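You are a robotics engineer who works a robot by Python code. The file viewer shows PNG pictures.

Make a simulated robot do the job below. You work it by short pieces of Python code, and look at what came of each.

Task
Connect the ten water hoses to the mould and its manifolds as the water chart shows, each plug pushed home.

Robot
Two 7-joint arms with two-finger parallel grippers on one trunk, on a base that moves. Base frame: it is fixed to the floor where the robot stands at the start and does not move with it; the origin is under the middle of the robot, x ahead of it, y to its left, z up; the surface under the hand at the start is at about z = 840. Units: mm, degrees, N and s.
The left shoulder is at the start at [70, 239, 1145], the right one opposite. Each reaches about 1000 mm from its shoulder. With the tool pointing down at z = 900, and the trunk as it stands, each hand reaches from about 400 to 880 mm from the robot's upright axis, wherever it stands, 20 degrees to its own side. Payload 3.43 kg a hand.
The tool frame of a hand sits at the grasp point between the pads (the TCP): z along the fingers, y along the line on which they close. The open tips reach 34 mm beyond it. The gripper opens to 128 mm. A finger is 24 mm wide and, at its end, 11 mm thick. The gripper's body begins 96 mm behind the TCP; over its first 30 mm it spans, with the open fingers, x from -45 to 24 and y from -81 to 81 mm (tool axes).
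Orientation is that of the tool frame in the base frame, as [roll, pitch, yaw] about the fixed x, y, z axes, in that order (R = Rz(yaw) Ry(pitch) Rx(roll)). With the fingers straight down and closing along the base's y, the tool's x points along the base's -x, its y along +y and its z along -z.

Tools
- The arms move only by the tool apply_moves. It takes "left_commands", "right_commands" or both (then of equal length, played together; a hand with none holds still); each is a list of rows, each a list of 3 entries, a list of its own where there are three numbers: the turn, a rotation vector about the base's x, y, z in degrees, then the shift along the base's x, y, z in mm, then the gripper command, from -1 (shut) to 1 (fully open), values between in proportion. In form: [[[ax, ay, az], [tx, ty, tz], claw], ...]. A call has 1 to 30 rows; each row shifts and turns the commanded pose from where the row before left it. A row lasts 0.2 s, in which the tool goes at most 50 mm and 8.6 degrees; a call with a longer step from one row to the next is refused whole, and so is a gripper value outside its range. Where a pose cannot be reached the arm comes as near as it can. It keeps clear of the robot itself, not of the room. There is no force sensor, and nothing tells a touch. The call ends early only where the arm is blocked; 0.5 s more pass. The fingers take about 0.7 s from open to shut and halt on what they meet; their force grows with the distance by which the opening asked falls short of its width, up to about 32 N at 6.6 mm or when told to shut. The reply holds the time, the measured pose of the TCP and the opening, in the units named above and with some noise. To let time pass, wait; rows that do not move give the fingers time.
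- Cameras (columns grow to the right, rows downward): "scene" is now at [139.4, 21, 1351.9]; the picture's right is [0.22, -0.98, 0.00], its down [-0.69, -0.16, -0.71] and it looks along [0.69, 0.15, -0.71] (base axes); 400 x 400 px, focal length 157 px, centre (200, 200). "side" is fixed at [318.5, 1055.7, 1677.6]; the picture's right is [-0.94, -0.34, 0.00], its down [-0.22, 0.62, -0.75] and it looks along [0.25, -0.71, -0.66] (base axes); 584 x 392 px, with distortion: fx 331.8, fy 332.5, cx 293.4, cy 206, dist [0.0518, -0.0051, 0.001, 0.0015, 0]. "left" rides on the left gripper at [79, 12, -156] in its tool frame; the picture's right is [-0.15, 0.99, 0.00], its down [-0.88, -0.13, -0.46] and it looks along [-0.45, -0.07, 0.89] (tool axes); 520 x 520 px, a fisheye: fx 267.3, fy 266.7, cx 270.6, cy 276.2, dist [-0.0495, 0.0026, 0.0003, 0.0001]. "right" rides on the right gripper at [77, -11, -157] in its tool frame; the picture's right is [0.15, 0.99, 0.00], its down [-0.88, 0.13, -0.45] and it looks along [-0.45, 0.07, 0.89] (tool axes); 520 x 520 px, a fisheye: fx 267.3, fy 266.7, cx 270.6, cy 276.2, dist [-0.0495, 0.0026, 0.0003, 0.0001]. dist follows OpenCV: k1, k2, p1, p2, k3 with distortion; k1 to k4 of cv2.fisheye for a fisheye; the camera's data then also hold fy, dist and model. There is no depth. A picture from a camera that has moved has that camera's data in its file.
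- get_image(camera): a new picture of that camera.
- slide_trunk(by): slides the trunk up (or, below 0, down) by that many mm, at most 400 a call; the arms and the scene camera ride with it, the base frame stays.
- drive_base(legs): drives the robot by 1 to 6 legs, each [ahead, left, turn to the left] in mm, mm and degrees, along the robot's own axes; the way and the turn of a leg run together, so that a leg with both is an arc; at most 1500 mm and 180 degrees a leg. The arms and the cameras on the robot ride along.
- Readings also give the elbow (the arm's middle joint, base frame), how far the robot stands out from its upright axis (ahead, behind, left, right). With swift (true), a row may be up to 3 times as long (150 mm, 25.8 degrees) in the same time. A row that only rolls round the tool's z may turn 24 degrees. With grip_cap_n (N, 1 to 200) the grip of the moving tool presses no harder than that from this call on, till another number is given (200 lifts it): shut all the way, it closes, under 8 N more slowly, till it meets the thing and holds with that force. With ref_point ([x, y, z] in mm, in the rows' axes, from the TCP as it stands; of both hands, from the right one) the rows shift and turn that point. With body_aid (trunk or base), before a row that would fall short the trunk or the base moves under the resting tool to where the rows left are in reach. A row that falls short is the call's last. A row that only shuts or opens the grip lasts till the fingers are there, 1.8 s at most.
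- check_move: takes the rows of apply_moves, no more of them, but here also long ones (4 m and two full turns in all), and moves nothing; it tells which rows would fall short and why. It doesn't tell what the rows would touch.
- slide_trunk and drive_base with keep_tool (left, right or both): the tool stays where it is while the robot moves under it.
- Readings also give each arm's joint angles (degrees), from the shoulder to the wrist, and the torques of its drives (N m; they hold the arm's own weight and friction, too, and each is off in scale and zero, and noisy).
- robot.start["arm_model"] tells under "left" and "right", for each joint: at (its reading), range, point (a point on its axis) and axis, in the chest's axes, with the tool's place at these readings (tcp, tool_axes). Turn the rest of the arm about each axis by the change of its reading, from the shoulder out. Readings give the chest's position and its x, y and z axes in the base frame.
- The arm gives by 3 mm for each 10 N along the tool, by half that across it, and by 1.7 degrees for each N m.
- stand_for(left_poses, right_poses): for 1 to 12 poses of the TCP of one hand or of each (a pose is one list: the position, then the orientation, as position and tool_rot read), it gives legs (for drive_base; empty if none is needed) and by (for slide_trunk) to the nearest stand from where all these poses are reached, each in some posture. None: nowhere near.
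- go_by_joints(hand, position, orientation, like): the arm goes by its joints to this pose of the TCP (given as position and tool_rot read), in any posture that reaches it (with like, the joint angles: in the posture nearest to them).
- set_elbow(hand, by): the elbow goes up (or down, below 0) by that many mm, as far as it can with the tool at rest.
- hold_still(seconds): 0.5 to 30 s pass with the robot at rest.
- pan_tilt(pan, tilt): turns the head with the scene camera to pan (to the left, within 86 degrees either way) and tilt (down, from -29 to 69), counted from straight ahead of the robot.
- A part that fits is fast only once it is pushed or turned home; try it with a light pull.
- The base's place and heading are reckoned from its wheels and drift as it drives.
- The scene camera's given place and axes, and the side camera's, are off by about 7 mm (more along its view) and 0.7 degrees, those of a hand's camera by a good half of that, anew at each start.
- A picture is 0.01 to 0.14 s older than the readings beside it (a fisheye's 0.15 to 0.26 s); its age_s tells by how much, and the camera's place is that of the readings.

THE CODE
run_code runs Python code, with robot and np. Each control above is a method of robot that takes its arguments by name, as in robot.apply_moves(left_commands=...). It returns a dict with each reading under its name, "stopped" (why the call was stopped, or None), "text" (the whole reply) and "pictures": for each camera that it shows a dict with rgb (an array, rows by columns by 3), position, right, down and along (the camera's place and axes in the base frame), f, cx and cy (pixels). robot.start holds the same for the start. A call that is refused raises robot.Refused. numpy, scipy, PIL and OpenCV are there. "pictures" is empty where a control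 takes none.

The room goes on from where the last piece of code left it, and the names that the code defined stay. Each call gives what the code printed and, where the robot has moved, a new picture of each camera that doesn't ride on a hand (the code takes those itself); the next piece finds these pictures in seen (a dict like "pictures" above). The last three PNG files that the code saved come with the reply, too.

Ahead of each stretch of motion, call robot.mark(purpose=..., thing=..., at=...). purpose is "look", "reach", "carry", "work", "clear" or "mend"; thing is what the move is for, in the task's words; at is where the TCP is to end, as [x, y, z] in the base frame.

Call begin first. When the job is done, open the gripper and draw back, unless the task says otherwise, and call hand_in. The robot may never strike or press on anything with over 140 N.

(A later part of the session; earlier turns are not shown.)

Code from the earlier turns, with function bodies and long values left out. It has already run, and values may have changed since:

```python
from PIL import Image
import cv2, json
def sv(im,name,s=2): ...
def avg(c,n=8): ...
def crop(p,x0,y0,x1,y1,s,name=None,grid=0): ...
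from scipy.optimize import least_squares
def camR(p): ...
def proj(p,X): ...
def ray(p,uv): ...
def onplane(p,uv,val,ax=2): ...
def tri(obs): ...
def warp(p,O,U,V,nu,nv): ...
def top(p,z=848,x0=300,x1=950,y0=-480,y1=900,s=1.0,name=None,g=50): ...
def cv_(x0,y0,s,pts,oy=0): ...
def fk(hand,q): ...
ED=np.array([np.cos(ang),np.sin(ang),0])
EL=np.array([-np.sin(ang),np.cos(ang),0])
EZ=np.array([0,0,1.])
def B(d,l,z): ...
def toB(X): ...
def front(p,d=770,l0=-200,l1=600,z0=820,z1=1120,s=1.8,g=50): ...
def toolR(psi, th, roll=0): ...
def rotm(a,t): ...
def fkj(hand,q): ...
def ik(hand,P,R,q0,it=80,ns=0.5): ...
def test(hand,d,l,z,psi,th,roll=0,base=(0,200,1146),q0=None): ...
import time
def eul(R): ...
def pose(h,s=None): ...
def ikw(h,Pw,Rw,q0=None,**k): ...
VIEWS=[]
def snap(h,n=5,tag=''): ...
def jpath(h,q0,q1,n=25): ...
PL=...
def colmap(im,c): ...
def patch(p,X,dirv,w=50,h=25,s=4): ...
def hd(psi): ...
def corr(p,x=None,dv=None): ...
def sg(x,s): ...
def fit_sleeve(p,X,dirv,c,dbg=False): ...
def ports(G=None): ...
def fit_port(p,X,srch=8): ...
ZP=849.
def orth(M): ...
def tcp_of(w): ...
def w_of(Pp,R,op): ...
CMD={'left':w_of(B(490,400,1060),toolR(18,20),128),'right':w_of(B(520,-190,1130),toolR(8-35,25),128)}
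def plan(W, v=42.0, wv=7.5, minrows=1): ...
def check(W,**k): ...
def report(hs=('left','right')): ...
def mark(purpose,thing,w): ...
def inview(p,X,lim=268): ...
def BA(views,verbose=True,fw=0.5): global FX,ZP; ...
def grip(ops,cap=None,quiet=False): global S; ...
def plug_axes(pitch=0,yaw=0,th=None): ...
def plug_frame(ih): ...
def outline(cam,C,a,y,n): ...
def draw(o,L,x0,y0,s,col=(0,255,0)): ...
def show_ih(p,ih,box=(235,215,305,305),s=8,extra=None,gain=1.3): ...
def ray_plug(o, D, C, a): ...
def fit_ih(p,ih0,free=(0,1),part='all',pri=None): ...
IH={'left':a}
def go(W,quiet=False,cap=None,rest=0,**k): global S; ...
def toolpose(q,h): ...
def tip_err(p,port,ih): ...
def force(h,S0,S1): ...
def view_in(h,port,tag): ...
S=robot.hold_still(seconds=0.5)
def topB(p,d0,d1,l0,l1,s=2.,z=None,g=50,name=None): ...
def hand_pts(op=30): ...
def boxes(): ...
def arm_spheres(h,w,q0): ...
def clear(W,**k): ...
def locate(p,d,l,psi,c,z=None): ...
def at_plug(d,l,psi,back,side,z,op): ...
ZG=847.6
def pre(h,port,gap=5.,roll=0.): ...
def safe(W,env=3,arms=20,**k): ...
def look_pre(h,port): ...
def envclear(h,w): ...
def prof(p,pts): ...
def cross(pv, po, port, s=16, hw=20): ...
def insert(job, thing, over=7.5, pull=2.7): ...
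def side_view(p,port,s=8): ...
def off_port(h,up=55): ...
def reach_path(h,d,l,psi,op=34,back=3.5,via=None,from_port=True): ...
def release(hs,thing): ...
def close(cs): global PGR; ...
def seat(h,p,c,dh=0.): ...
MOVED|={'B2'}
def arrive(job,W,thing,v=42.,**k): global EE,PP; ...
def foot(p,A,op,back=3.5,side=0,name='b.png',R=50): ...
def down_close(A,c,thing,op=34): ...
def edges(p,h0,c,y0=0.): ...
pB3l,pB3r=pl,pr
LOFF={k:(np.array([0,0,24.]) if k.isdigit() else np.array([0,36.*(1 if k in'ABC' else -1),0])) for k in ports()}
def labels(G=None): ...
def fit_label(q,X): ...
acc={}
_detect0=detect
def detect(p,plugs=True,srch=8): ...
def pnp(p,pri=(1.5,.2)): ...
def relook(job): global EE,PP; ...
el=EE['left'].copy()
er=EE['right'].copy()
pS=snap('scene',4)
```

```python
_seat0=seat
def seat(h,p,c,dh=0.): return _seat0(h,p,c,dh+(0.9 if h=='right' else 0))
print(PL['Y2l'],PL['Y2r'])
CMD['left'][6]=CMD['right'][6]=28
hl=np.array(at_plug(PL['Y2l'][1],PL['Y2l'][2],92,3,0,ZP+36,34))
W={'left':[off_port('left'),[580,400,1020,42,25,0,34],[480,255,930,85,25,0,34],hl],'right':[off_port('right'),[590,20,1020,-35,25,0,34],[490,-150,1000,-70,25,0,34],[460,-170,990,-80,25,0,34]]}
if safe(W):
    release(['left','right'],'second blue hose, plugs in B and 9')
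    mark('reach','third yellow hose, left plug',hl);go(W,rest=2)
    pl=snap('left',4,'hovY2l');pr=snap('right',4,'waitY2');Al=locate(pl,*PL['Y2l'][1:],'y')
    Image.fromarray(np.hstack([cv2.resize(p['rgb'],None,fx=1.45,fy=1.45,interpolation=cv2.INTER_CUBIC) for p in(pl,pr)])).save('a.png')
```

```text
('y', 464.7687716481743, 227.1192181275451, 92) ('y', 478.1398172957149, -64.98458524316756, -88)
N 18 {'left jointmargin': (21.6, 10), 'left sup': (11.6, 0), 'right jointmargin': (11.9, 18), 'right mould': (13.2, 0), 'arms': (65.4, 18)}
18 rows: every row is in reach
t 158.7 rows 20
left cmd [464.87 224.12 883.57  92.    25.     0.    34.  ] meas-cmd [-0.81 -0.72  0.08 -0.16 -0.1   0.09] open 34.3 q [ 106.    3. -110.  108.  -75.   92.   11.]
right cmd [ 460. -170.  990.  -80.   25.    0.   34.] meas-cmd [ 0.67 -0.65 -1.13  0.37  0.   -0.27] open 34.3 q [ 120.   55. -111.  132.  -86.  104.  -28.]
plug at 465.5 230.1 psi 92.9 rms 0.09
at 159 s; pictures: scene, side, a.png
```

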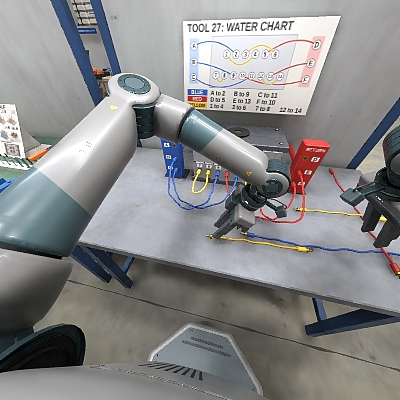

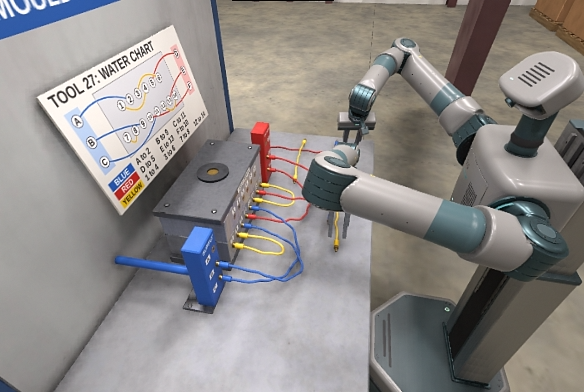

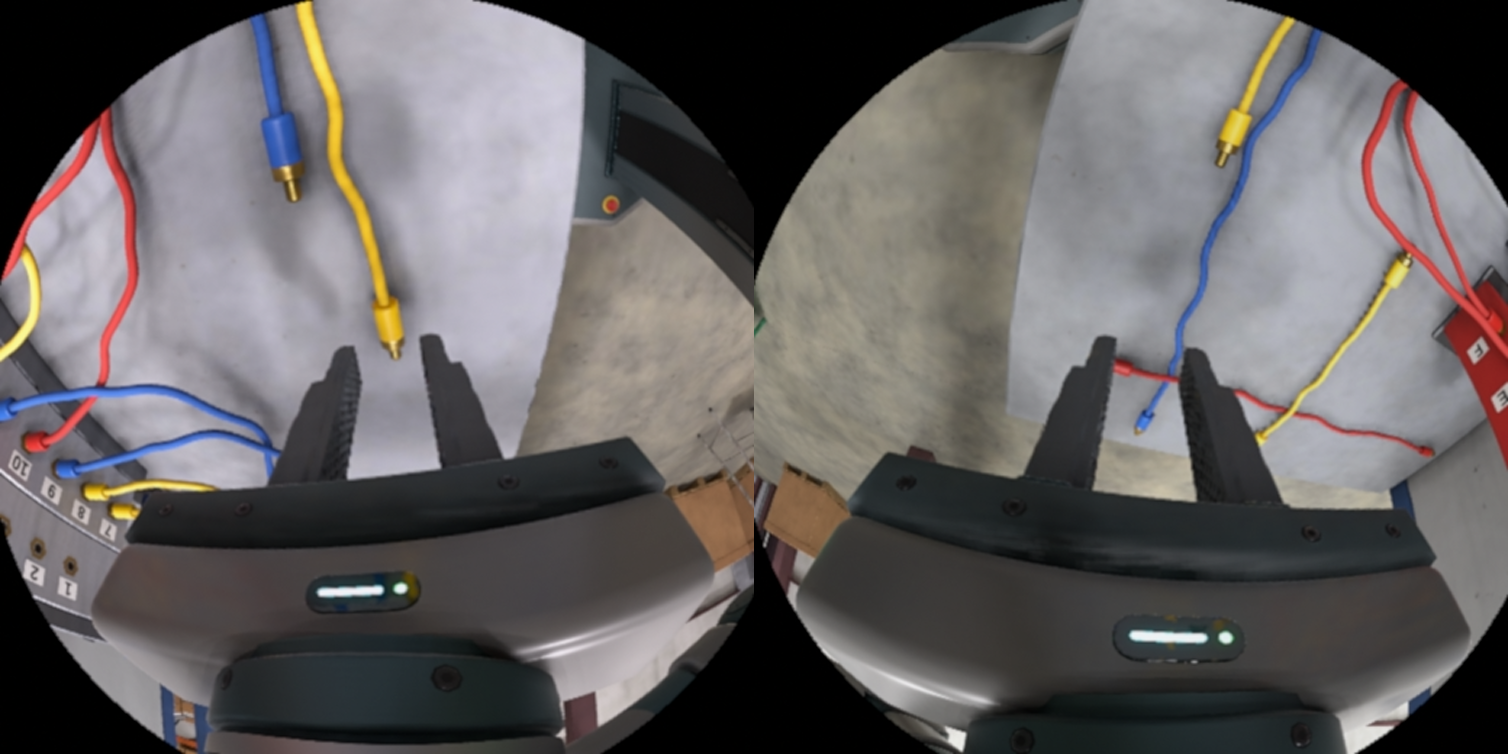

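```python
down_close({'left':Al},'y','third yellow hose, left plug');MOVED.add('Y2')
if 0<IH['left'][0]<8:
    W={'left':[[470,224,872,84,25,0,0],[510,212,884,45,25,-10,0],[545,208,884,8,25,-22,0]]}
    if safe(W):
        mark('carry','third yellow hose, left plug toward port 1',W['left'][-1]);go(W,rest=1)
        pr=snap('right',4,'waitY2b');topB(corr(pr),350,560,-150,100,4,g=20,name='a.png')
```

```text
t 160.7
left cmd [465.75 225.15 847.6   92.94  25.     0.     0.  ] meas-cmd [-0.34 -0.2  -0.8  -0.19  0.2   0.09] open 14.5 q [ 103.    2. -112.  107.  -77.   90.   12.]
left seat [ 2.39 -0.33 -0.16  0.    0.  ]
N 14 {'left jointmargin': (12.6, 13), 'arms': (63.7, 3)}
14 rows: every row is in reach
t 163.8 rows 15
left cmd [545. 208. 884.   8.  25. -22.   0.] meas-cmd [-0.11 -0.36  0.46 -0.07 -0.08  0.01] open 14.5 q [ 108.   25. -116.  132. -127.   60.  -46.]
at 164 s; pictures: scene, side, seat.png, a.png
```

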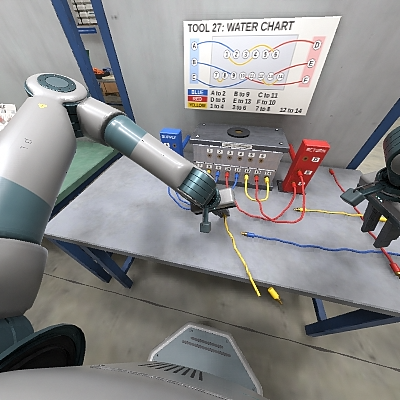

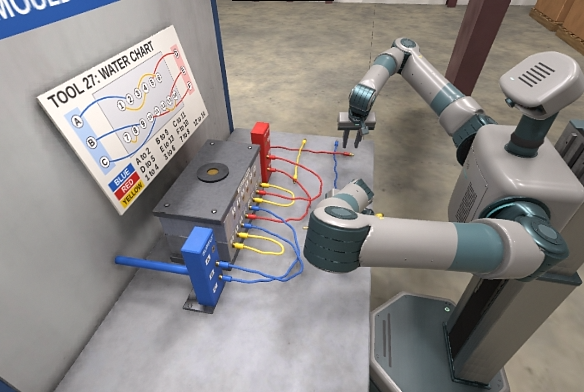

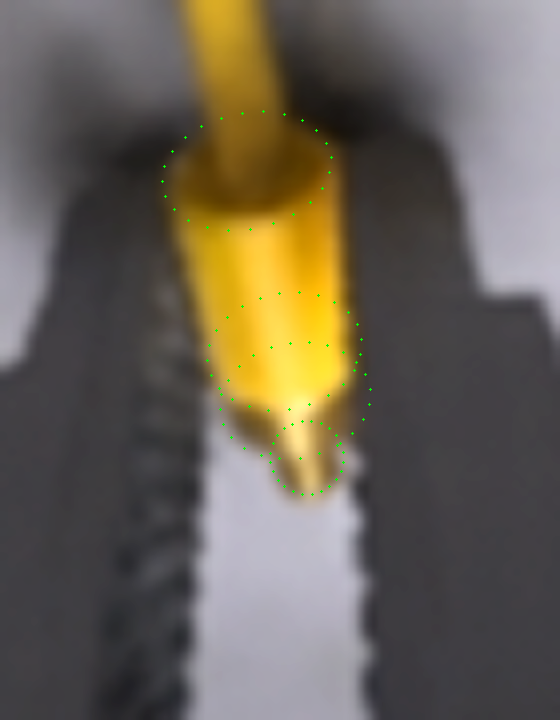

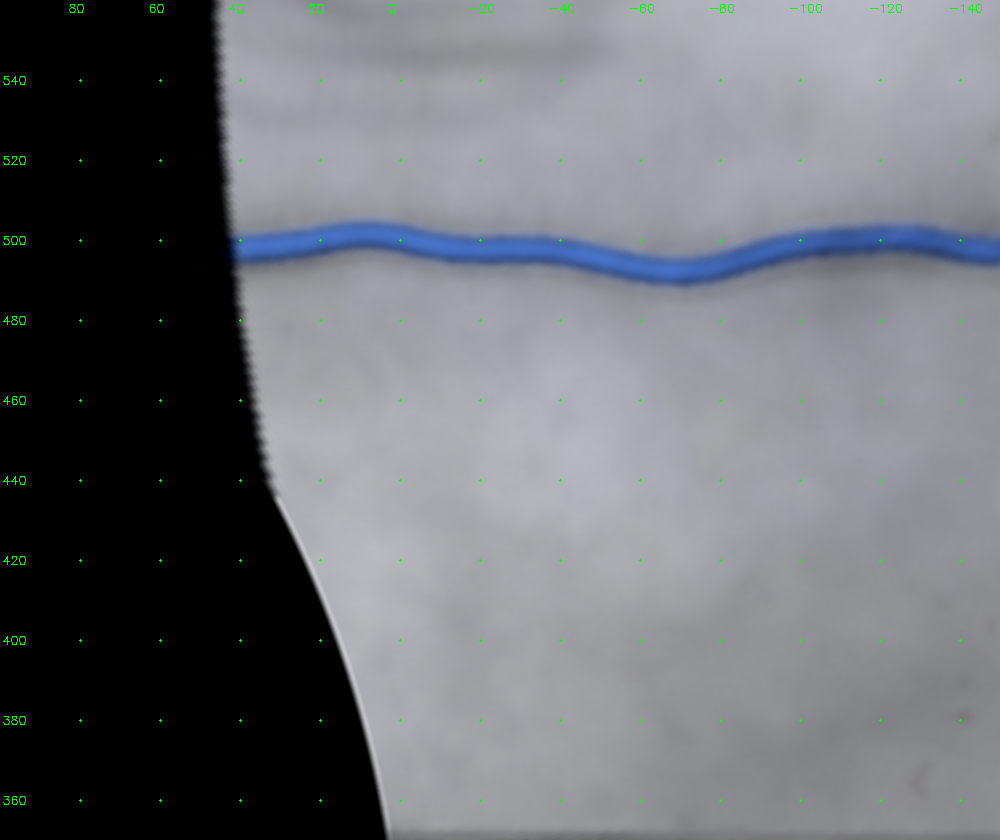

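```python
time.sleep(1.5)
pS=snap('scene',3);pD=snap('side',3)
Image.fromarray(np.hstack([crop(pS,180,180,320,330,5,None,10),crop(pD,290,150,430,300,5,None,10)])).save('a.png')
topB(corr(pS),200,650,-100,400,2,g=50,name='b.png')
```

```text
at 165 s; pictures: a.png, b.png
```

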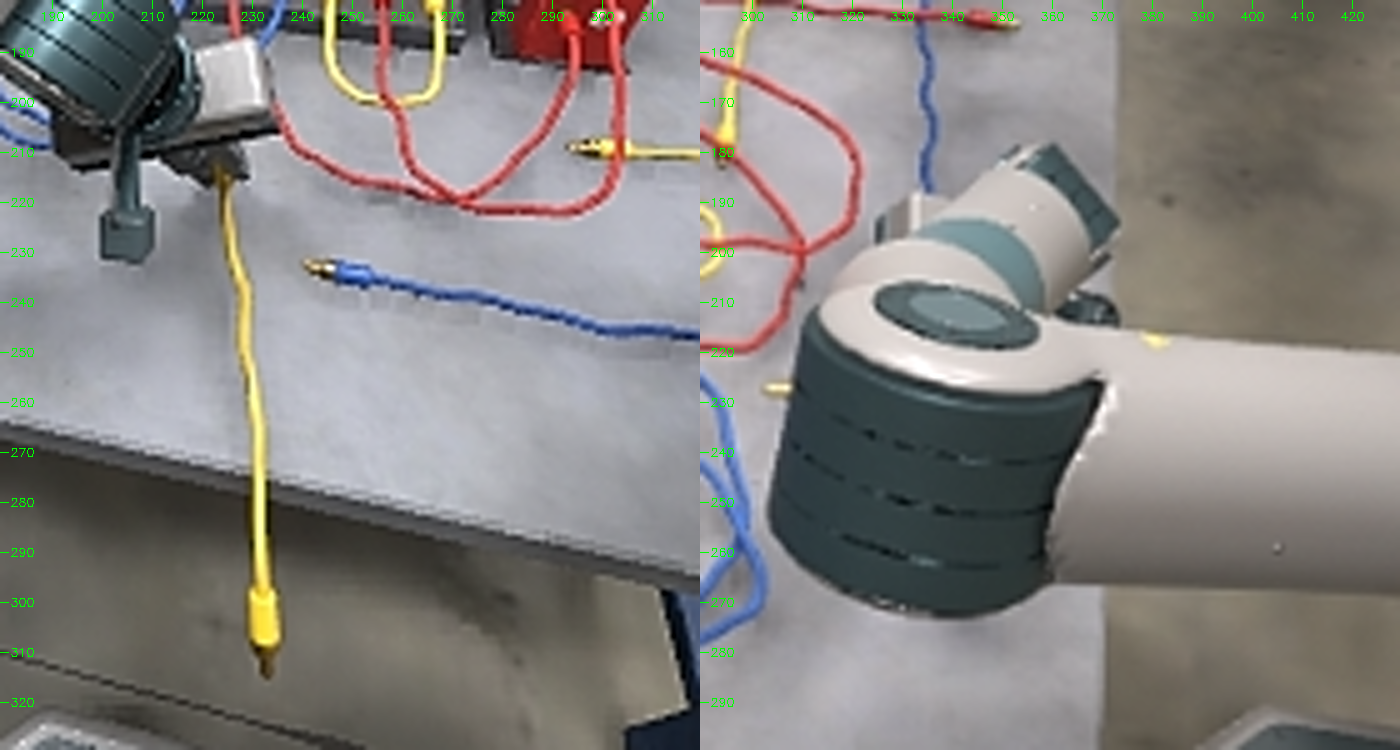

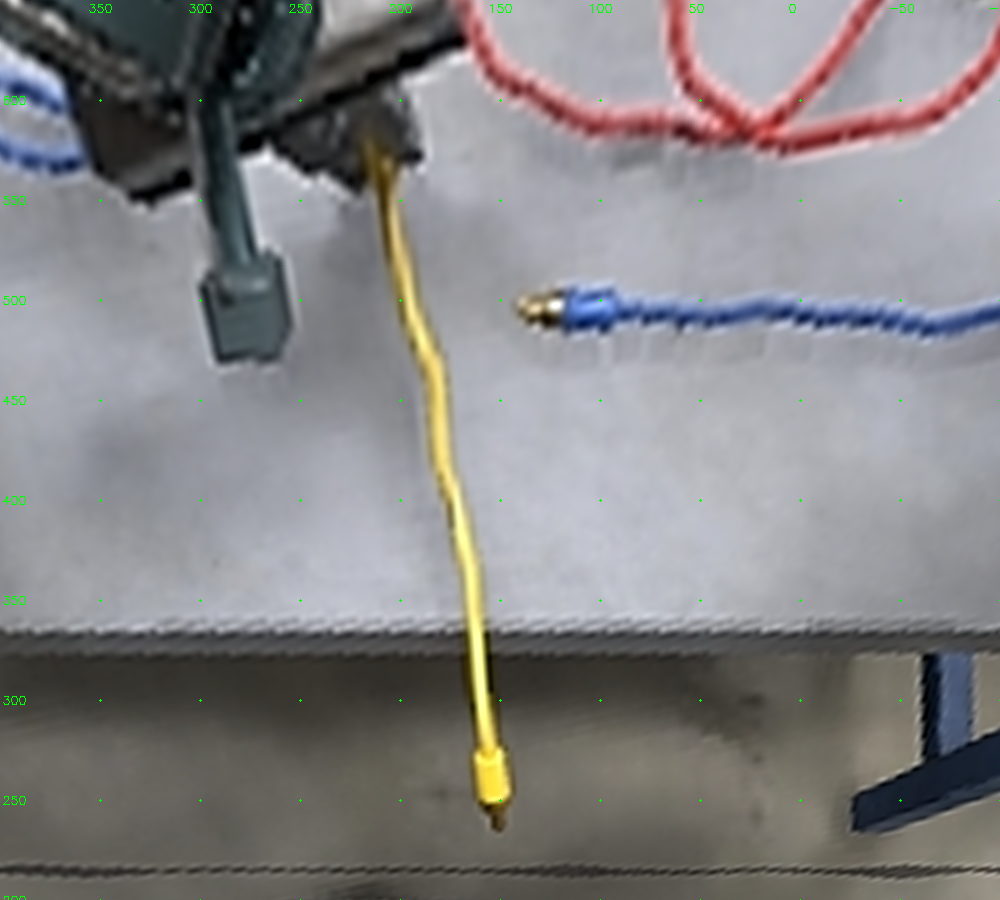

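```python
def armgap(wl,wr):
    a=arm_spheres('left',np.array(wl,float),S['left_joint angles']);a=arm_spheres('left',np.array(wl,float),a[2]);a=arm_spheres('left',np.array(wl,float),a[2])
    b=arm_spheres('right',np.array(wr,float),S['right_joint angles']);b=arm_spheres('right',np.array(wr,float),b[2]);b=arm_spheres('right',np.array(wr,float),b[2])
    return round((np.linalg.norm(a[0][:,None]-b[0][None],axis=2)-a[1][:,None]-b[1][None]).min()),round(a[4] if a[3]<1 else -99),round(b[4] if b[3]<1 else -99)
for d_,l_,ps in((490,360,78),(500,300,72),(480,420,82)):
  for roll in(-25,-35,-45,35):
    for thl,thr in((25,25),(20,25),(25,15),(18,15)):
        fr=np.array([d_,l_])-292*np.array([np.cos(np.radians(ps)),np.sin(np.radians(ps))])
        print(d_,l_,ps,roll,thl,thr,armgap([d_,l_,872,ps,thl,roll,0],[*fr,848,ps-180,thr,0,34]),armgap([d_,l_,872,ps,thl,roll,0],[*fr,885,ps-180,thr,0,34]))
```

```text
490 360 78 -25 25 25 (18, 5, 24) (23, 5, 23)
490 360 78 -25 20 25 (25, 3, 24) (23, 3, 23)
490 360 78 -25 25 15 (19, 5, 18) (36, 5, 18)
490 360 78 -25 18 15 (31, 2, 18) (38, 2, 18)
490 360 78 -35 25 25 (32, -99, 24) (39, -99, 23)
490 360 78 -35 20 25 (45, -99, 24) (49, -99, 23)
490 360 78 -35 25 15 (43, -99, 18) (60, -99, 18)
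490 360 78 -35 18 15 (54, -99, 18) (65, -99, 18)
490 360 78 -45 25 25 (46, -99, 24) (56, -99, 23)
490 360 78 -45 20 25 (58, -99, 24) (67, -99, 23)
490 360 78 -45 25 15 (66, -99, 18) (80, -99, 18)
490 360 78 -45 18 15 (77, -99, 18) (91, -99, 18)
490 360 78 35 25 25 (32, 16, 24) (39, 16, 23)
490 360 78 35 20 25 (45, 17, 24) (49, 17, 23)
490 360 78 35 25 15 (43, 16, 18) (60, 16, 18)
490 360 78 35 18 15 (54, 18, 18) (65, 18, 18)
500 300 72 -25 25 25 (18, 9, 18) (23, 9, 17)
500 300 72 -25 20 25 (25, 8, 18) (23, 8, 17)
500 300 72 -25 25 15 (19, 9, 12) (36, 9, 12)
500 300 72 -25 18 15 (31, 7, 12) (38, 7, 12)
500 300 72 -35 25 25 (32, 4, 18) (39, 4, 17)
500 300 72 -35 20 25 (45, 2, 18) (49, 2, 17)
500 300 72 -35 25 15 (43, 4, 12) (60, 4, 12)
500 300 72 -35 18 15 (54, 1, 12) (65, 1, 12)
500 300 72 -45 25 25 (46, 0, 18) (56, 0, 17)
500 300 72 -45 20 25 (58, -99, 18) (67, -99, 17)
500 300 72 -45 25 15 (66, 0, 12) (80, 0, 12)
500 300 72 -45 18 15 (77, -99, 12) (91, -99, 12)
500 300 72 35 25 25 (32, 15, 18) (39, 15, 17)
500 300 72 35 20 25 (45, 16, 18) (49, 16, 17)
500 300 72 35 25 15 (43, 15, 12) (60, 15, 12)
500 300 72 35 18 15 (54, 17, 12) (65, 17, 12)
480 420 82 -25 25 25 (18, 1, 25) (23, 1, 25)
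480 420 82 -25 20 25 (25, -99, 25) (23, -99, 25)
480 420 82 -25 25 15 (19, 1, 24) (36, 1, 24)
480 420 82 -25 18 15 (31, -99, 24) (38, -99, 24)
480 420 82 -35 25 25 (32, -99, 25) (39, -99, 25)
480 420 82 -35 20 25 (45, -99, 25) (49, -99, 25)
480 420 82 -35 25 15 (43, -99, 24) (60, -99, 24)
480 420 82 -35 18 15 (54, -99, 24) (65, -99, 24)
480 420 82 -45 25 25 (46, -99, 25) (56, -99, 25)
480 420 82 -45 20 25 (58, -99, 25) (67, -99, 25)
480 420 82 -45 25 15 (66, -99, 24) (68, -99, 24)
480 420 82 -45 18 15 (77, -99, 24) (91, -99, 24)
480 420 82 35 25 25 (32, 16, 25) (39, 16, 25)
480 420 82 35 20 25 (45, 17, 25) (49, 17, 25)
480 420 82 35 25 15 (43, 16, 24) (60, 16, 24)
480 420 82 35 18 15 (54, 18, 24) (65, 18, 24)
at 165 s; pictures: none, as the robot has not moved
```

```python
W={'left':[[548,255,975,28,25,-8,0],[505,345,965,68,24,16,0],[472,342,878,80,23,30,0]]}
if safe(W,v=36,wv=6):
    mark('mend','third yellow hose, free end back onto the bench',W['left'][-1]);go(W,rest=2,v=36,wv=6)
    time.sleep(0.5);pS=snap('scene',3);pr=snap('right',3)
    Image.fromarray(np.hstack([topB(corr(pS),300,600,-100,300,2,g=50),topB(corr(pr),300,600,-100,200,2,g=50)])).save('a.png')
```

```text
N 17 {'left jointmargin': (12.8, 0), 'arms': (167.1, 8)}
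17 rows: every row is in reach
t 169.0 rows 19
left cmd [472. 342. 878.  80.  23.  30.   0.] meas-cmd [-0.88 -0.14  1.33 -0.46 -0.22 -0.05] open 14.5 q [ 109.   12. -124.  100.  -59.   92.  -32.]
at 169 s; pictures: scene, side, a.png
```

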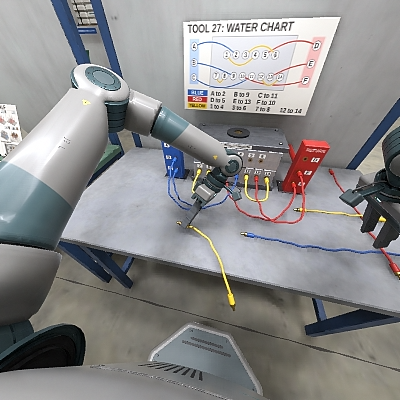

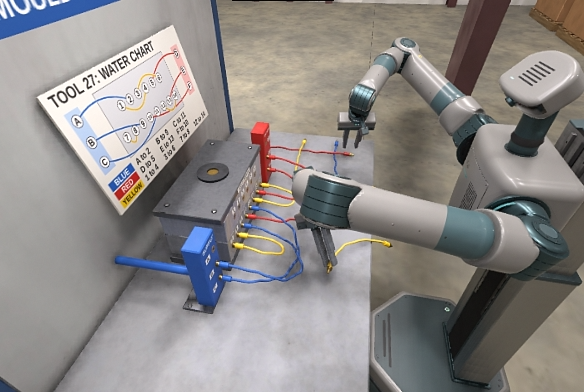

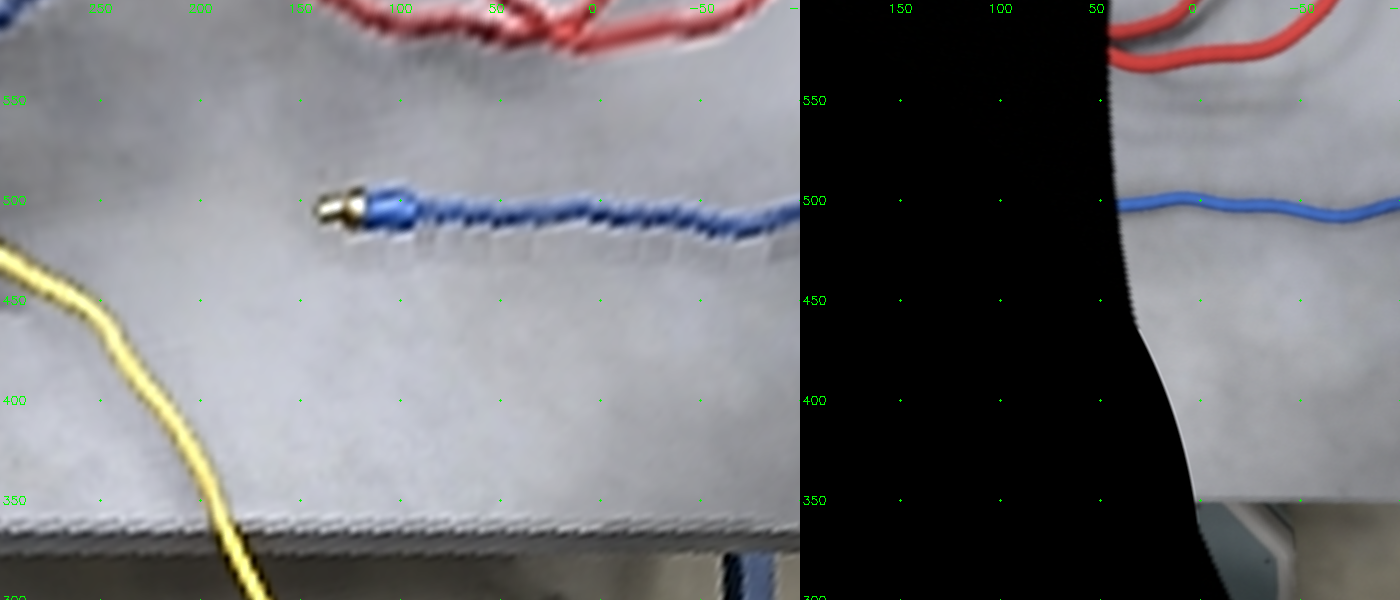

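```python
for l_ in(480,505,540):
    for roll in(30,38): print(l_,roll,armgap([458,l_,878,90,23,roll,0],[458,l_-292,848,-90,18,0,34]),armgap([458,l_,878,90,23,roll,0],[458,l_-292,848,-90,25,0,34]))
W={'left':[[505,340,990,80,25,24,0],[520,330,1110,82,25,16,0],[490,305,1160,88,25,12,0]]}
if safe(W,v=34):
    mark('mend','third yellow hose, free end back onto the bench',W['left'][-1]);go(W,rest=2,v=34)
    time.sleep(0.5);pS=snap('scene',1);pl=snap('left',1);pD=snap('side',1)
    Image.fromarray(np.hstack([crop(pS,130,100,300,300,3,None,10),crop(pD,260,120,430,320,3,None,10),crop(pl,200,0,370,200,3,None,10)])).save('a.png')
```

```text
480 30 (30, 17, 28) (32, 17, 23)
480 38 (48, 14, 28) (40, 14, 23)
505 30 (30, 16, 24) (32, 16, 19)
505 38 (48, 13, 24) (40, 13, 19)
540 30 (30, 15, 20) (32, 15, 15)
540 38 (48, 12, 20) (40, 12, 15)
N 11 {'left jointmargin': (11.2, 11), 'arms': (161.6, 11)}
11 rows: every row is in reach
t 172.3 rows 13
left cmd [ 490.  305. 1160.   88.   25.   12.    0.] meas-cmd [-1.03 -0.47  0.8   0.03 -0.02  0.  ] open 14.5 q [ 138.   11. -117.   93.  -44.  105.  -30.]
at 173 s; pictures: scene, side, a.png
```

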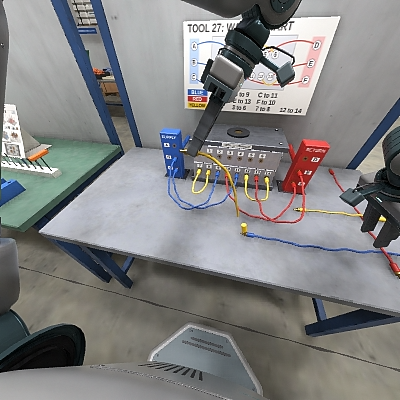

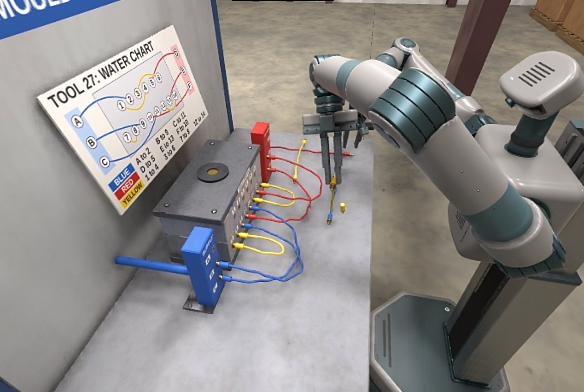

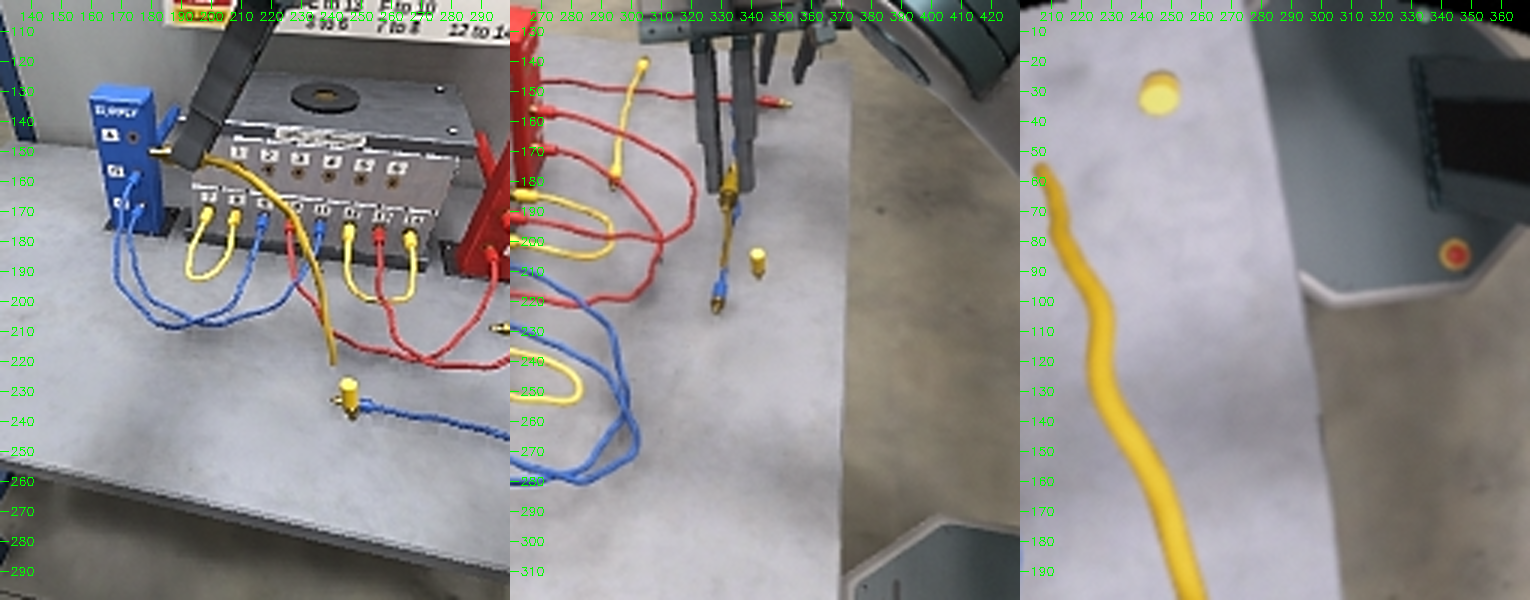

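```python
W={'left':[[475,335,1112,89,25,14,0],[470,425,1025,90,25,21,0],[466,490,935,90,24,30,0],[464,510,878,90,23,35,0]]}
if safe(W,v=30):
    mark('mend','third yellow hose, free end back onto the bench',W['left'][-1]);go(W,rest=2,v=30)
    time.sleep(0.5);pS=snap('scene',3)
    topB(corr(pS),300,600,0,600,2,g=50,name='a.png')
```

```text
N 14 {'left jointmargin': (10.6, 0), 'arms': (161.6, 0)}
14 rows: every row is in reach
t 180.1 rows 16
left cmd [464. 510. 878.  90.  23.  35.   0.] meas-cmd [-0.66  0.02 -0.23 -0.22 -0.03 -0.25] open 14.5 q [ 111.   32. -132.  103.  -62.   96.  -40.]
at 180 s; pictures: scene, side, a.png
```

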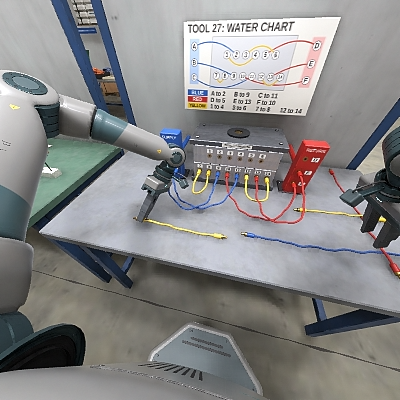

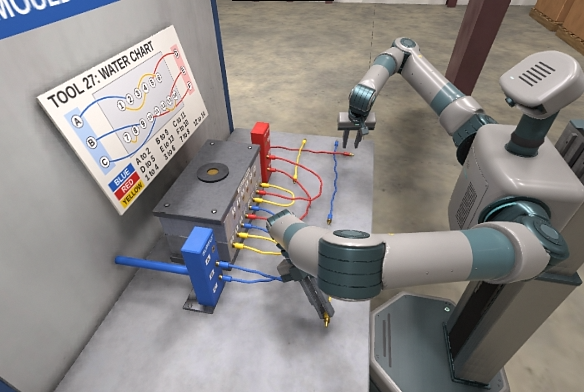

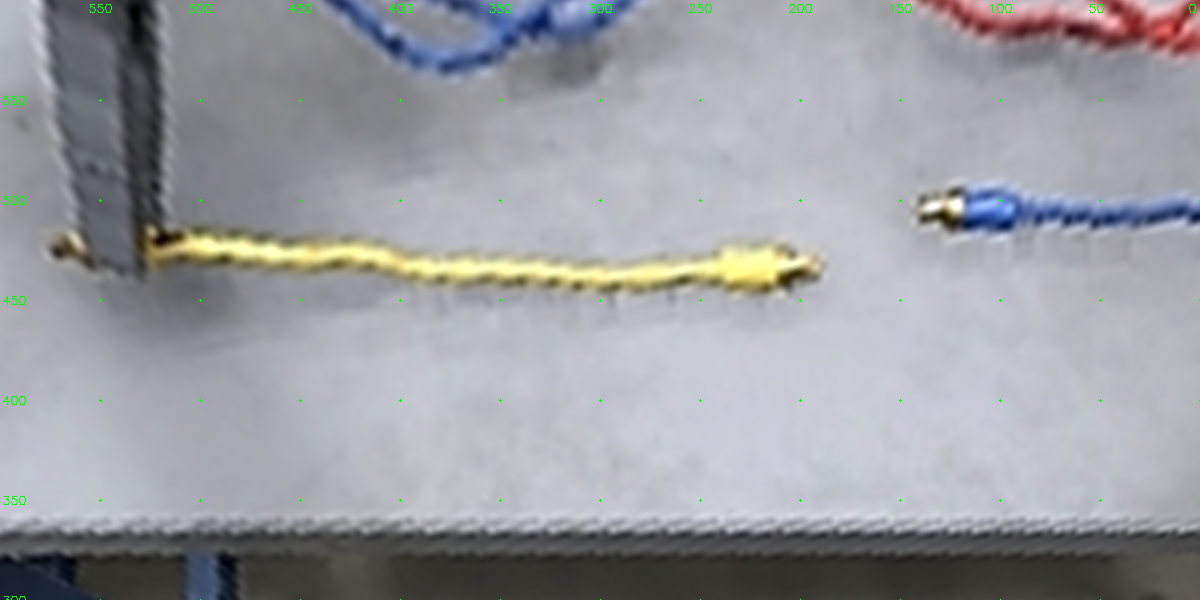

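```python
hr=np.array(at_plug(471,221,-88,3,0,ZP+34,36));gr=hr.copy();gr[2]=ZG
W={'right':[[462,120,950,-85,25,0,36],hr]}
if safe({'right':W['right']+[gr]}):
    mark('reach','third yellow hose, right plug',gr);go(W,rest=2)
    pr=snap('right',4,'hovY2r');Ar=locate(pr,471,221,-88,'y');foot(pr,Ar,34,name='a.png',R=45);sv(pr['rgb'],'b.png',1.5)
```

```text
N 13 {'right jointmargin': (11.9, 1), 'arms': (27.7, 13)}
13 rows: every row is in reach
t 183.7 rows 14
right cmd [470.9  224.   881.57 -88.    25.     0.    36.  ] meas-cmd [ 0.12  0.51  0.08  0.06 -0.1  -0.09] open 36.2 q [ 105.   -3. -108.  101.  -75.   93.    8.]
plug at 471.0 221.6 psi -88.4 rms 0.07
at 184 s; pictures: scene, side, a.png, b.png
```

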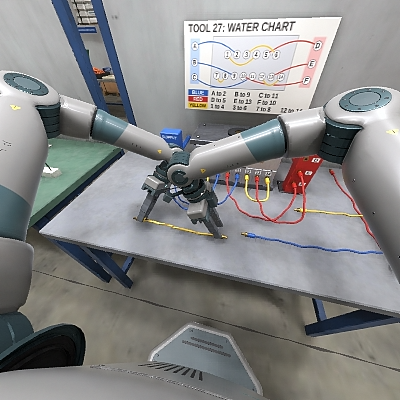

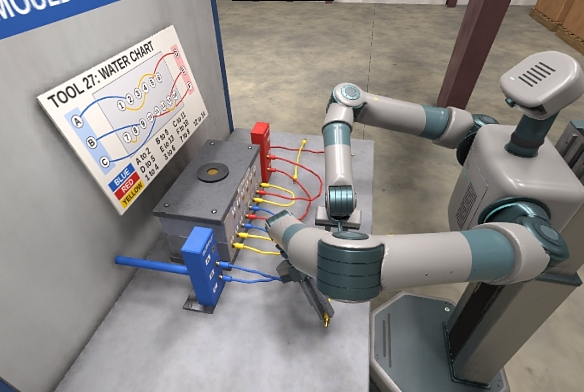

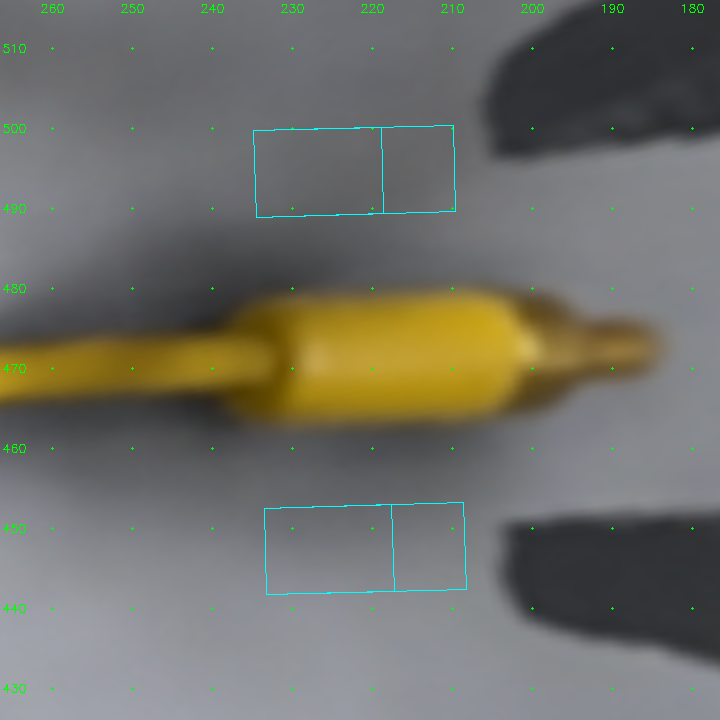

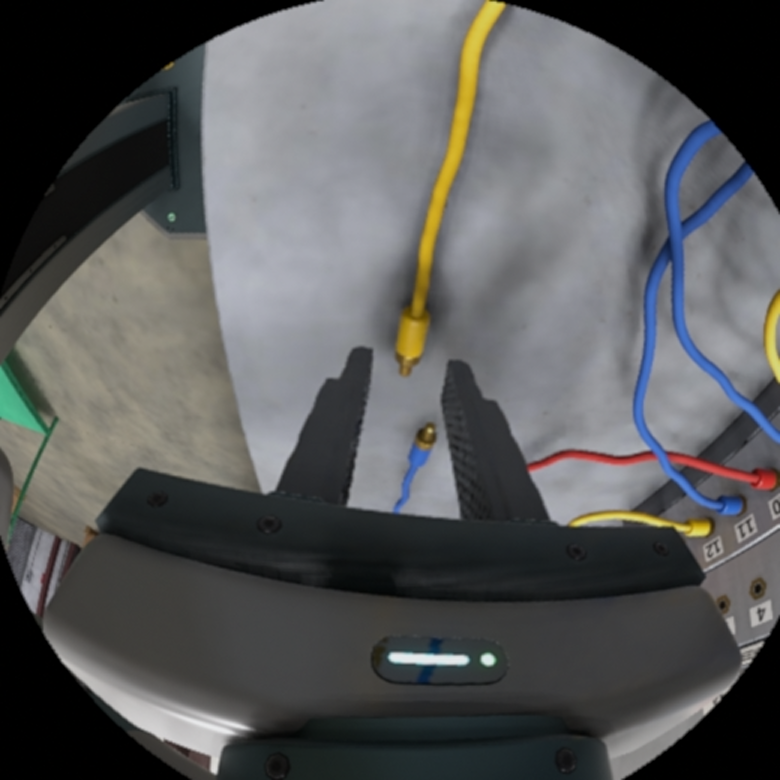

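```python
down_close({'right':Ar},'y','third yellow hose, right plug')
def span(W,**k):
    o=plan(W,**k);out=[]
    for a,b in zip(o['left'][1],o['right'][1]):
        E=[]
        for h,w in(('left',a),('right',b)):
            Pp,R=tcp_of(w);C,ax,y,n=plug_frame(IH[h]);E.append(Pp+R@(C-ax*(13+30)))
        out.append(np.linalg.norm(E[0]-E[1])+60)
    print('hose span',np.round(out));return max(out)
wl=pre('left','1',6,roll=-16);wr=pre('right','4',6,roll=16)
W={'left':[[468,492,915,86,21,35,0],[535,415,985,60,20,12,0],[640,345,1015,22,23,-16,0],wl],
   'right':[[488,222,900,-72,21,7,0],[560,192,985,-32,22,20,0],[650,175,1015,-6,25,20,0],wr]}
span(W);safe(W)
```

```text
t 185.6
right cmd [470.91 226.56 847.6  -88.43  25.     0.     0.  ] meas-cmd [-1.22  0.73 -0.42 -0.04  0.1  -0.36] open 14.2 q [ 102.   -4. -111.  100.  -78.   92.    8.]
right seat [ 3.26 -0.29  0.63  0.    0.  ]
hose span [265. 263. 259. 254. 249. 245. 241. 237. 233. 229. 226. 224. 222. 221. 219. 216. 212. 206. 199. 195. 192.]
N 20 {'left jointmargin': (12.3, 4), 'right jointmargin': (18.2, 0), 'arms': (8.1, 8)}
20 rows: every row is in reach
NOT SAFE
at 186 s; pictures: scene, side, seat.png
```

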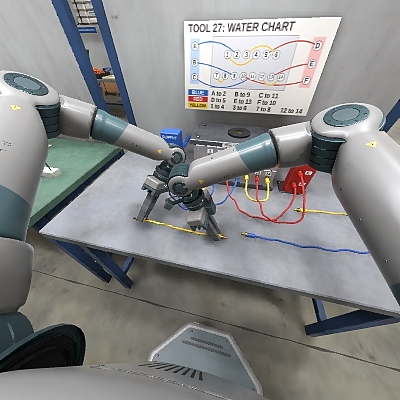

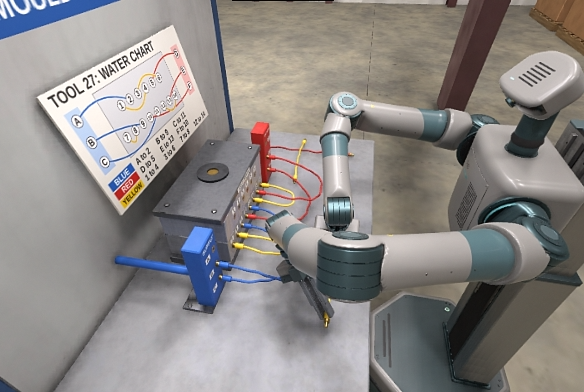

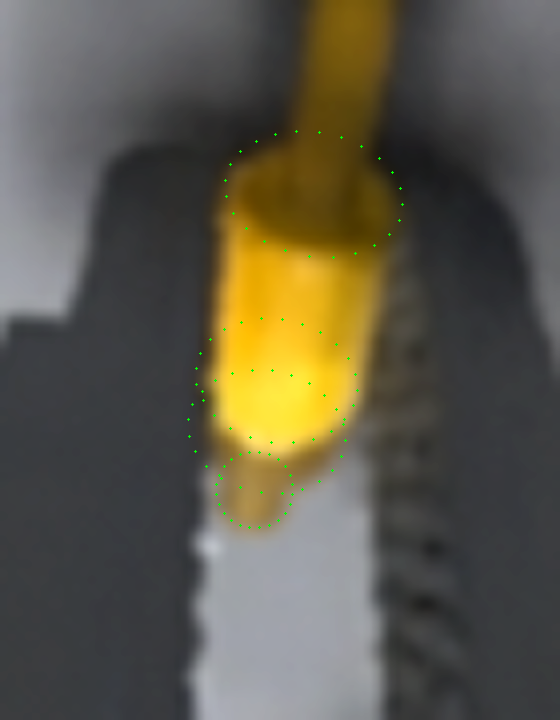

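```python
W={'left':[[468,497,920,86,13,35,0],[535,420,985,60,6,12,0],[640,350,1015,22,16,-17,0],wl],
   'right':[[486,226,905,-74,14,6,0],[555,188,985,-32,14,24,0],[650,170,1015,-6,22,22,0],wr]}
m=span(W);b=clear(W)
if m<268 and b['arms'][0]>24: arrive({'left':'1','right':'4'},W,'third yellow hose')
```

```text
hose span [265. 264. 261. 257. 252. 248. 246. 244. 243. 242. 240. 237. 236. 235. 234. 232. 228. 222. 214. 204. 196. 192.]
N 21 {'left jointmargin': (13.3, 4), 'right jointmargin': (18.0, 9), 'arms': (25.4, 0)}
N 21 {'left jointmargin': (13.3, 4), 'right jointmargin': (18.0, 9), 'arms': (25.4, 0)}
21 rows: every row is in reach
t 191.2 rows 23
left cmd [732.77 310.82 994.    -0.    25.   -16.     0.  ] meas-cmd [-0.85 -1.61  0.41 -0.28  0.14 -0.02] open 14.5 q [ 110.   34. -107.   98.  -91.   57. -110.]
right cmd [731.77 178.91 993.42  -0.    25.    16.     0.  ] meas-cmd [ 0.02 -2.03 -0.62  0.14  0.13 -0.07] open 14.1 q [ 107.   24. -102.   94.  -95.   61. -103.]
left 1: tip-port (d,l,z) [-6.65  0.18 -0.41] plug yaw 0.1 pitch-up 0.0 n 9 rms 0.11 vis-reading [ 0.2   1.72 -0.85  0.38 -0.09 -0.06]
['3', '4', 'L3', 'L4', 'L7', 'L10', 'L11', 'LB', 'LA']
right 4: tip-port (d,l,z) [-6.31 -1.69 -0.65] plug yaw 0.2 pitch-up -0.1 n 11 rms 0.15 vis-reading [-0.34  0.23  0.    0.01 -0.19 -0.05]
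['1', '2', '6', 'D', 'L1', 'L2', 'L6', 'L8', 'L12', 'L13', 'L14']
at 191 s; pictures: scene, side, a.png, b.png, c.png
```

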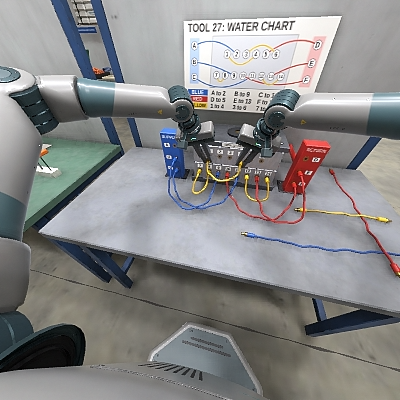

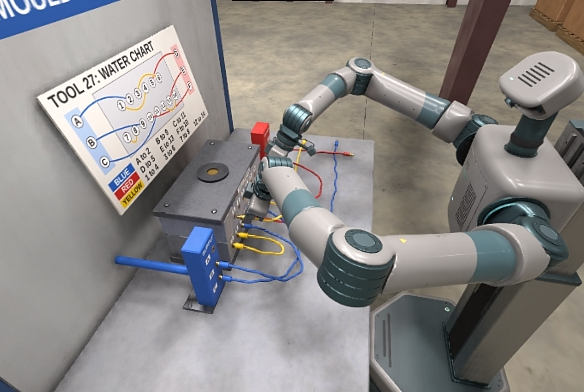

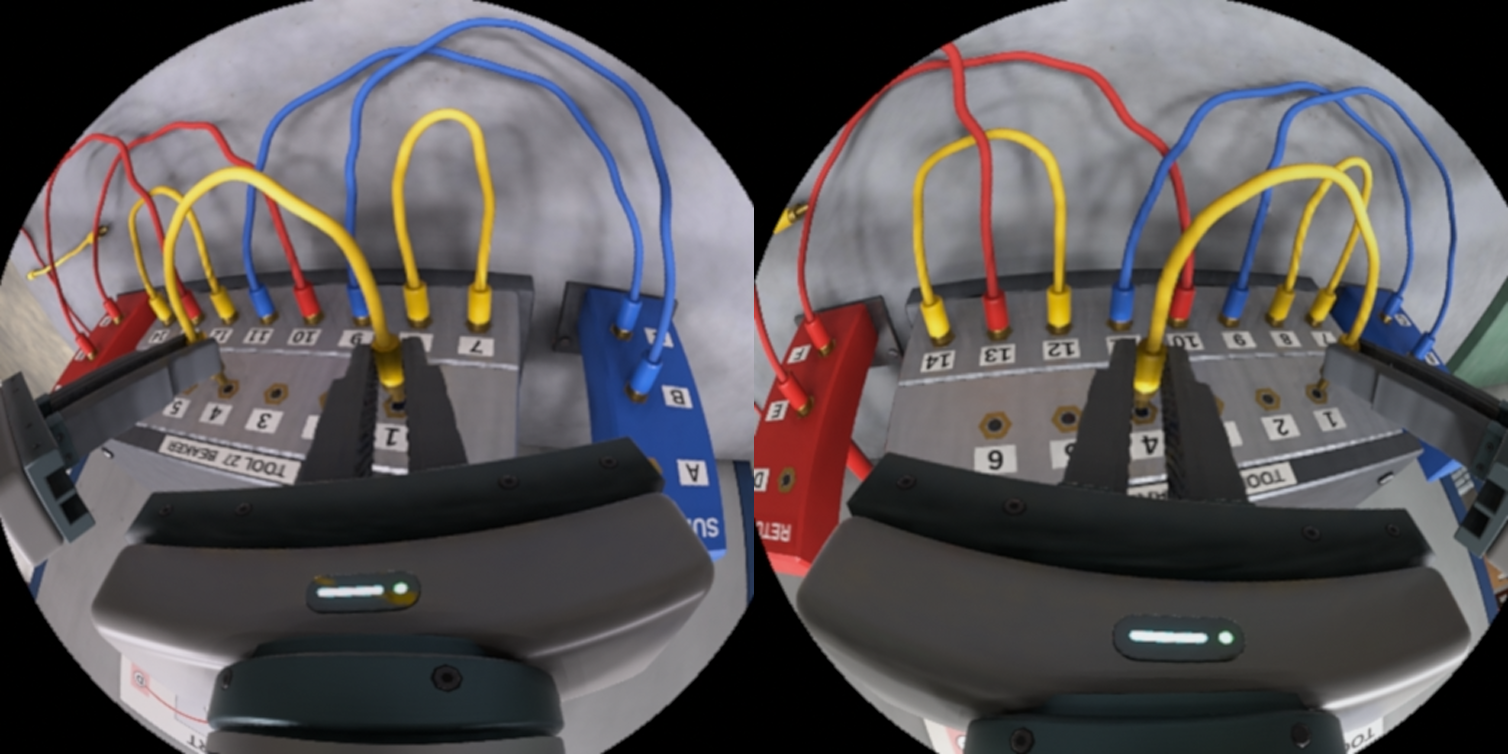

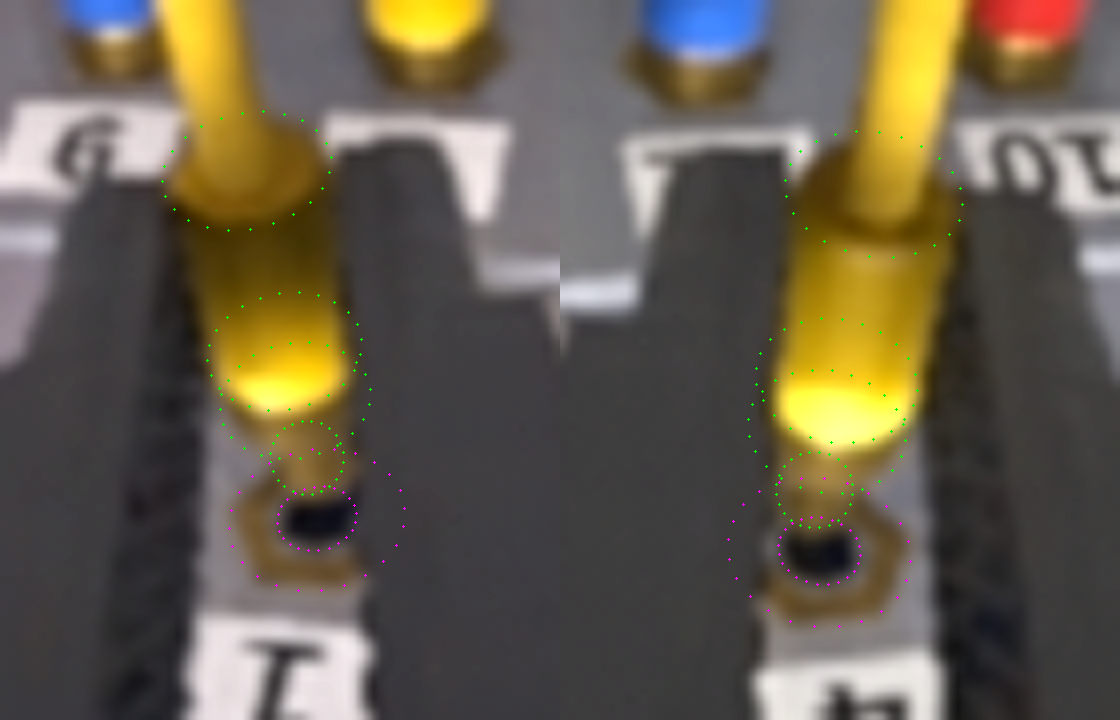

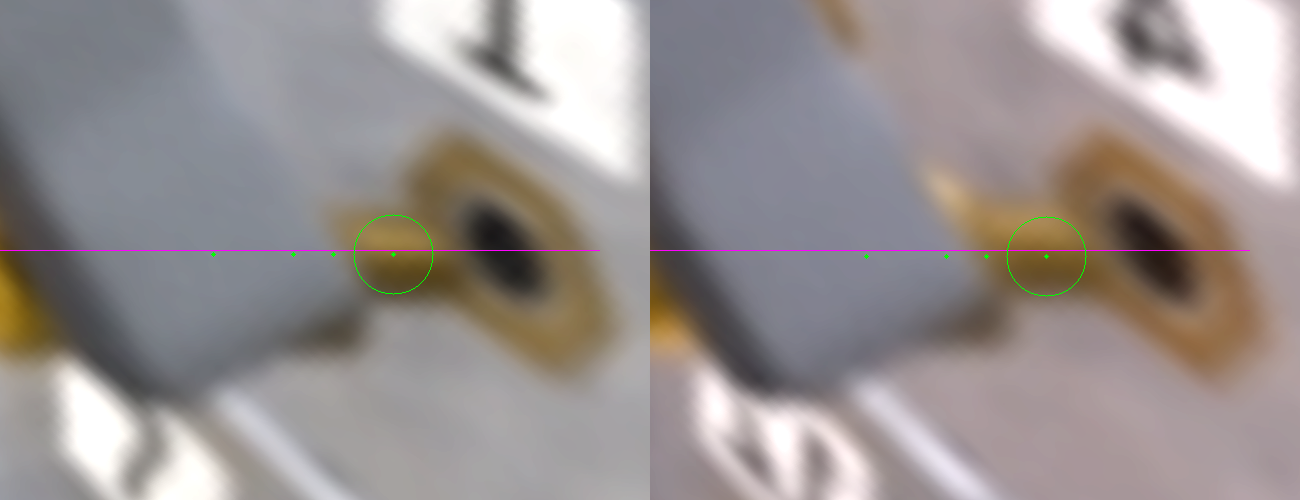

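```python
el=EE['left'].copy();er=EE['right'].copy();er[1]=-1.3;er[2]=-0.4
ok=insert({'left':('1',el),'right':('4',er)},'third yellow hose')
print(PL['Y3l'],PL['Y3r'],PL['R3n'],PL['R3f'])
pW=[p for p in VIEWS if p['tag']=='waitY2b'][0];A3l=locate(pW,668,-110,95,'y');A3r=locate(pW,690,-410,-88,'y');ARn=locate(pB3r,463,-333,180,'r')
topB(corr(pW),400,800,-500,0,2.4,g=20,name='a.png')
```

```text
left feed depth 8.2 F [ 4.22 -1.21  0.2 ]
right feed depth 6.2 F [ 3.85  0.06 -0.5 ]
left press depth 15.1 F [17.06 -2.96  2.3 ]
right press depth 14.8 F [12.36  1.51 -0.25]
left pull: cmd 12.4 depth 13.9 F [-6.5   0.34 -0.03] open 14.5 t 195.3
left 1: tip-port (d,l,z) [14.04 -0.33  0.43] plug yaw -0.3 pitch-up 0.2 n 9 rms 0.12 vis-reading [ 0.34  0.77 -0.04  0.1  -0.08  0.15]
1 HOME
right pull: cmd 12.1 depth 14.5 F [-8.49 -2.94 -0.79] open 14.1 t 195.3
right 4: tip-port (d,l,z) [14.96 -0.19  0.34] plug yaw 0.2 pitch-up 0.6 n 13 rms 0.11 vis-reading [ 0.15  0.75 -0.34  0.19 -0.07  0.05]
4 HOME
('y', 687.9877151925568, -108.84925213378942, 90) ('y', 687.0247459369915, -403.59811685993435, -90) ('r', 471.5862186679777, -333.9912646479799, 180) ('r', 985, -325, 0)
plug at 667.5 -109.5 psi 94.1 rms 0.16
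plug at 680.8 -391.7 psi -92.6 rms 0.18
plug at 474.8 -331.4 psi 180.0 rms 0.19
at 195 s; pictures: scene, side, ins.png, a.png
```

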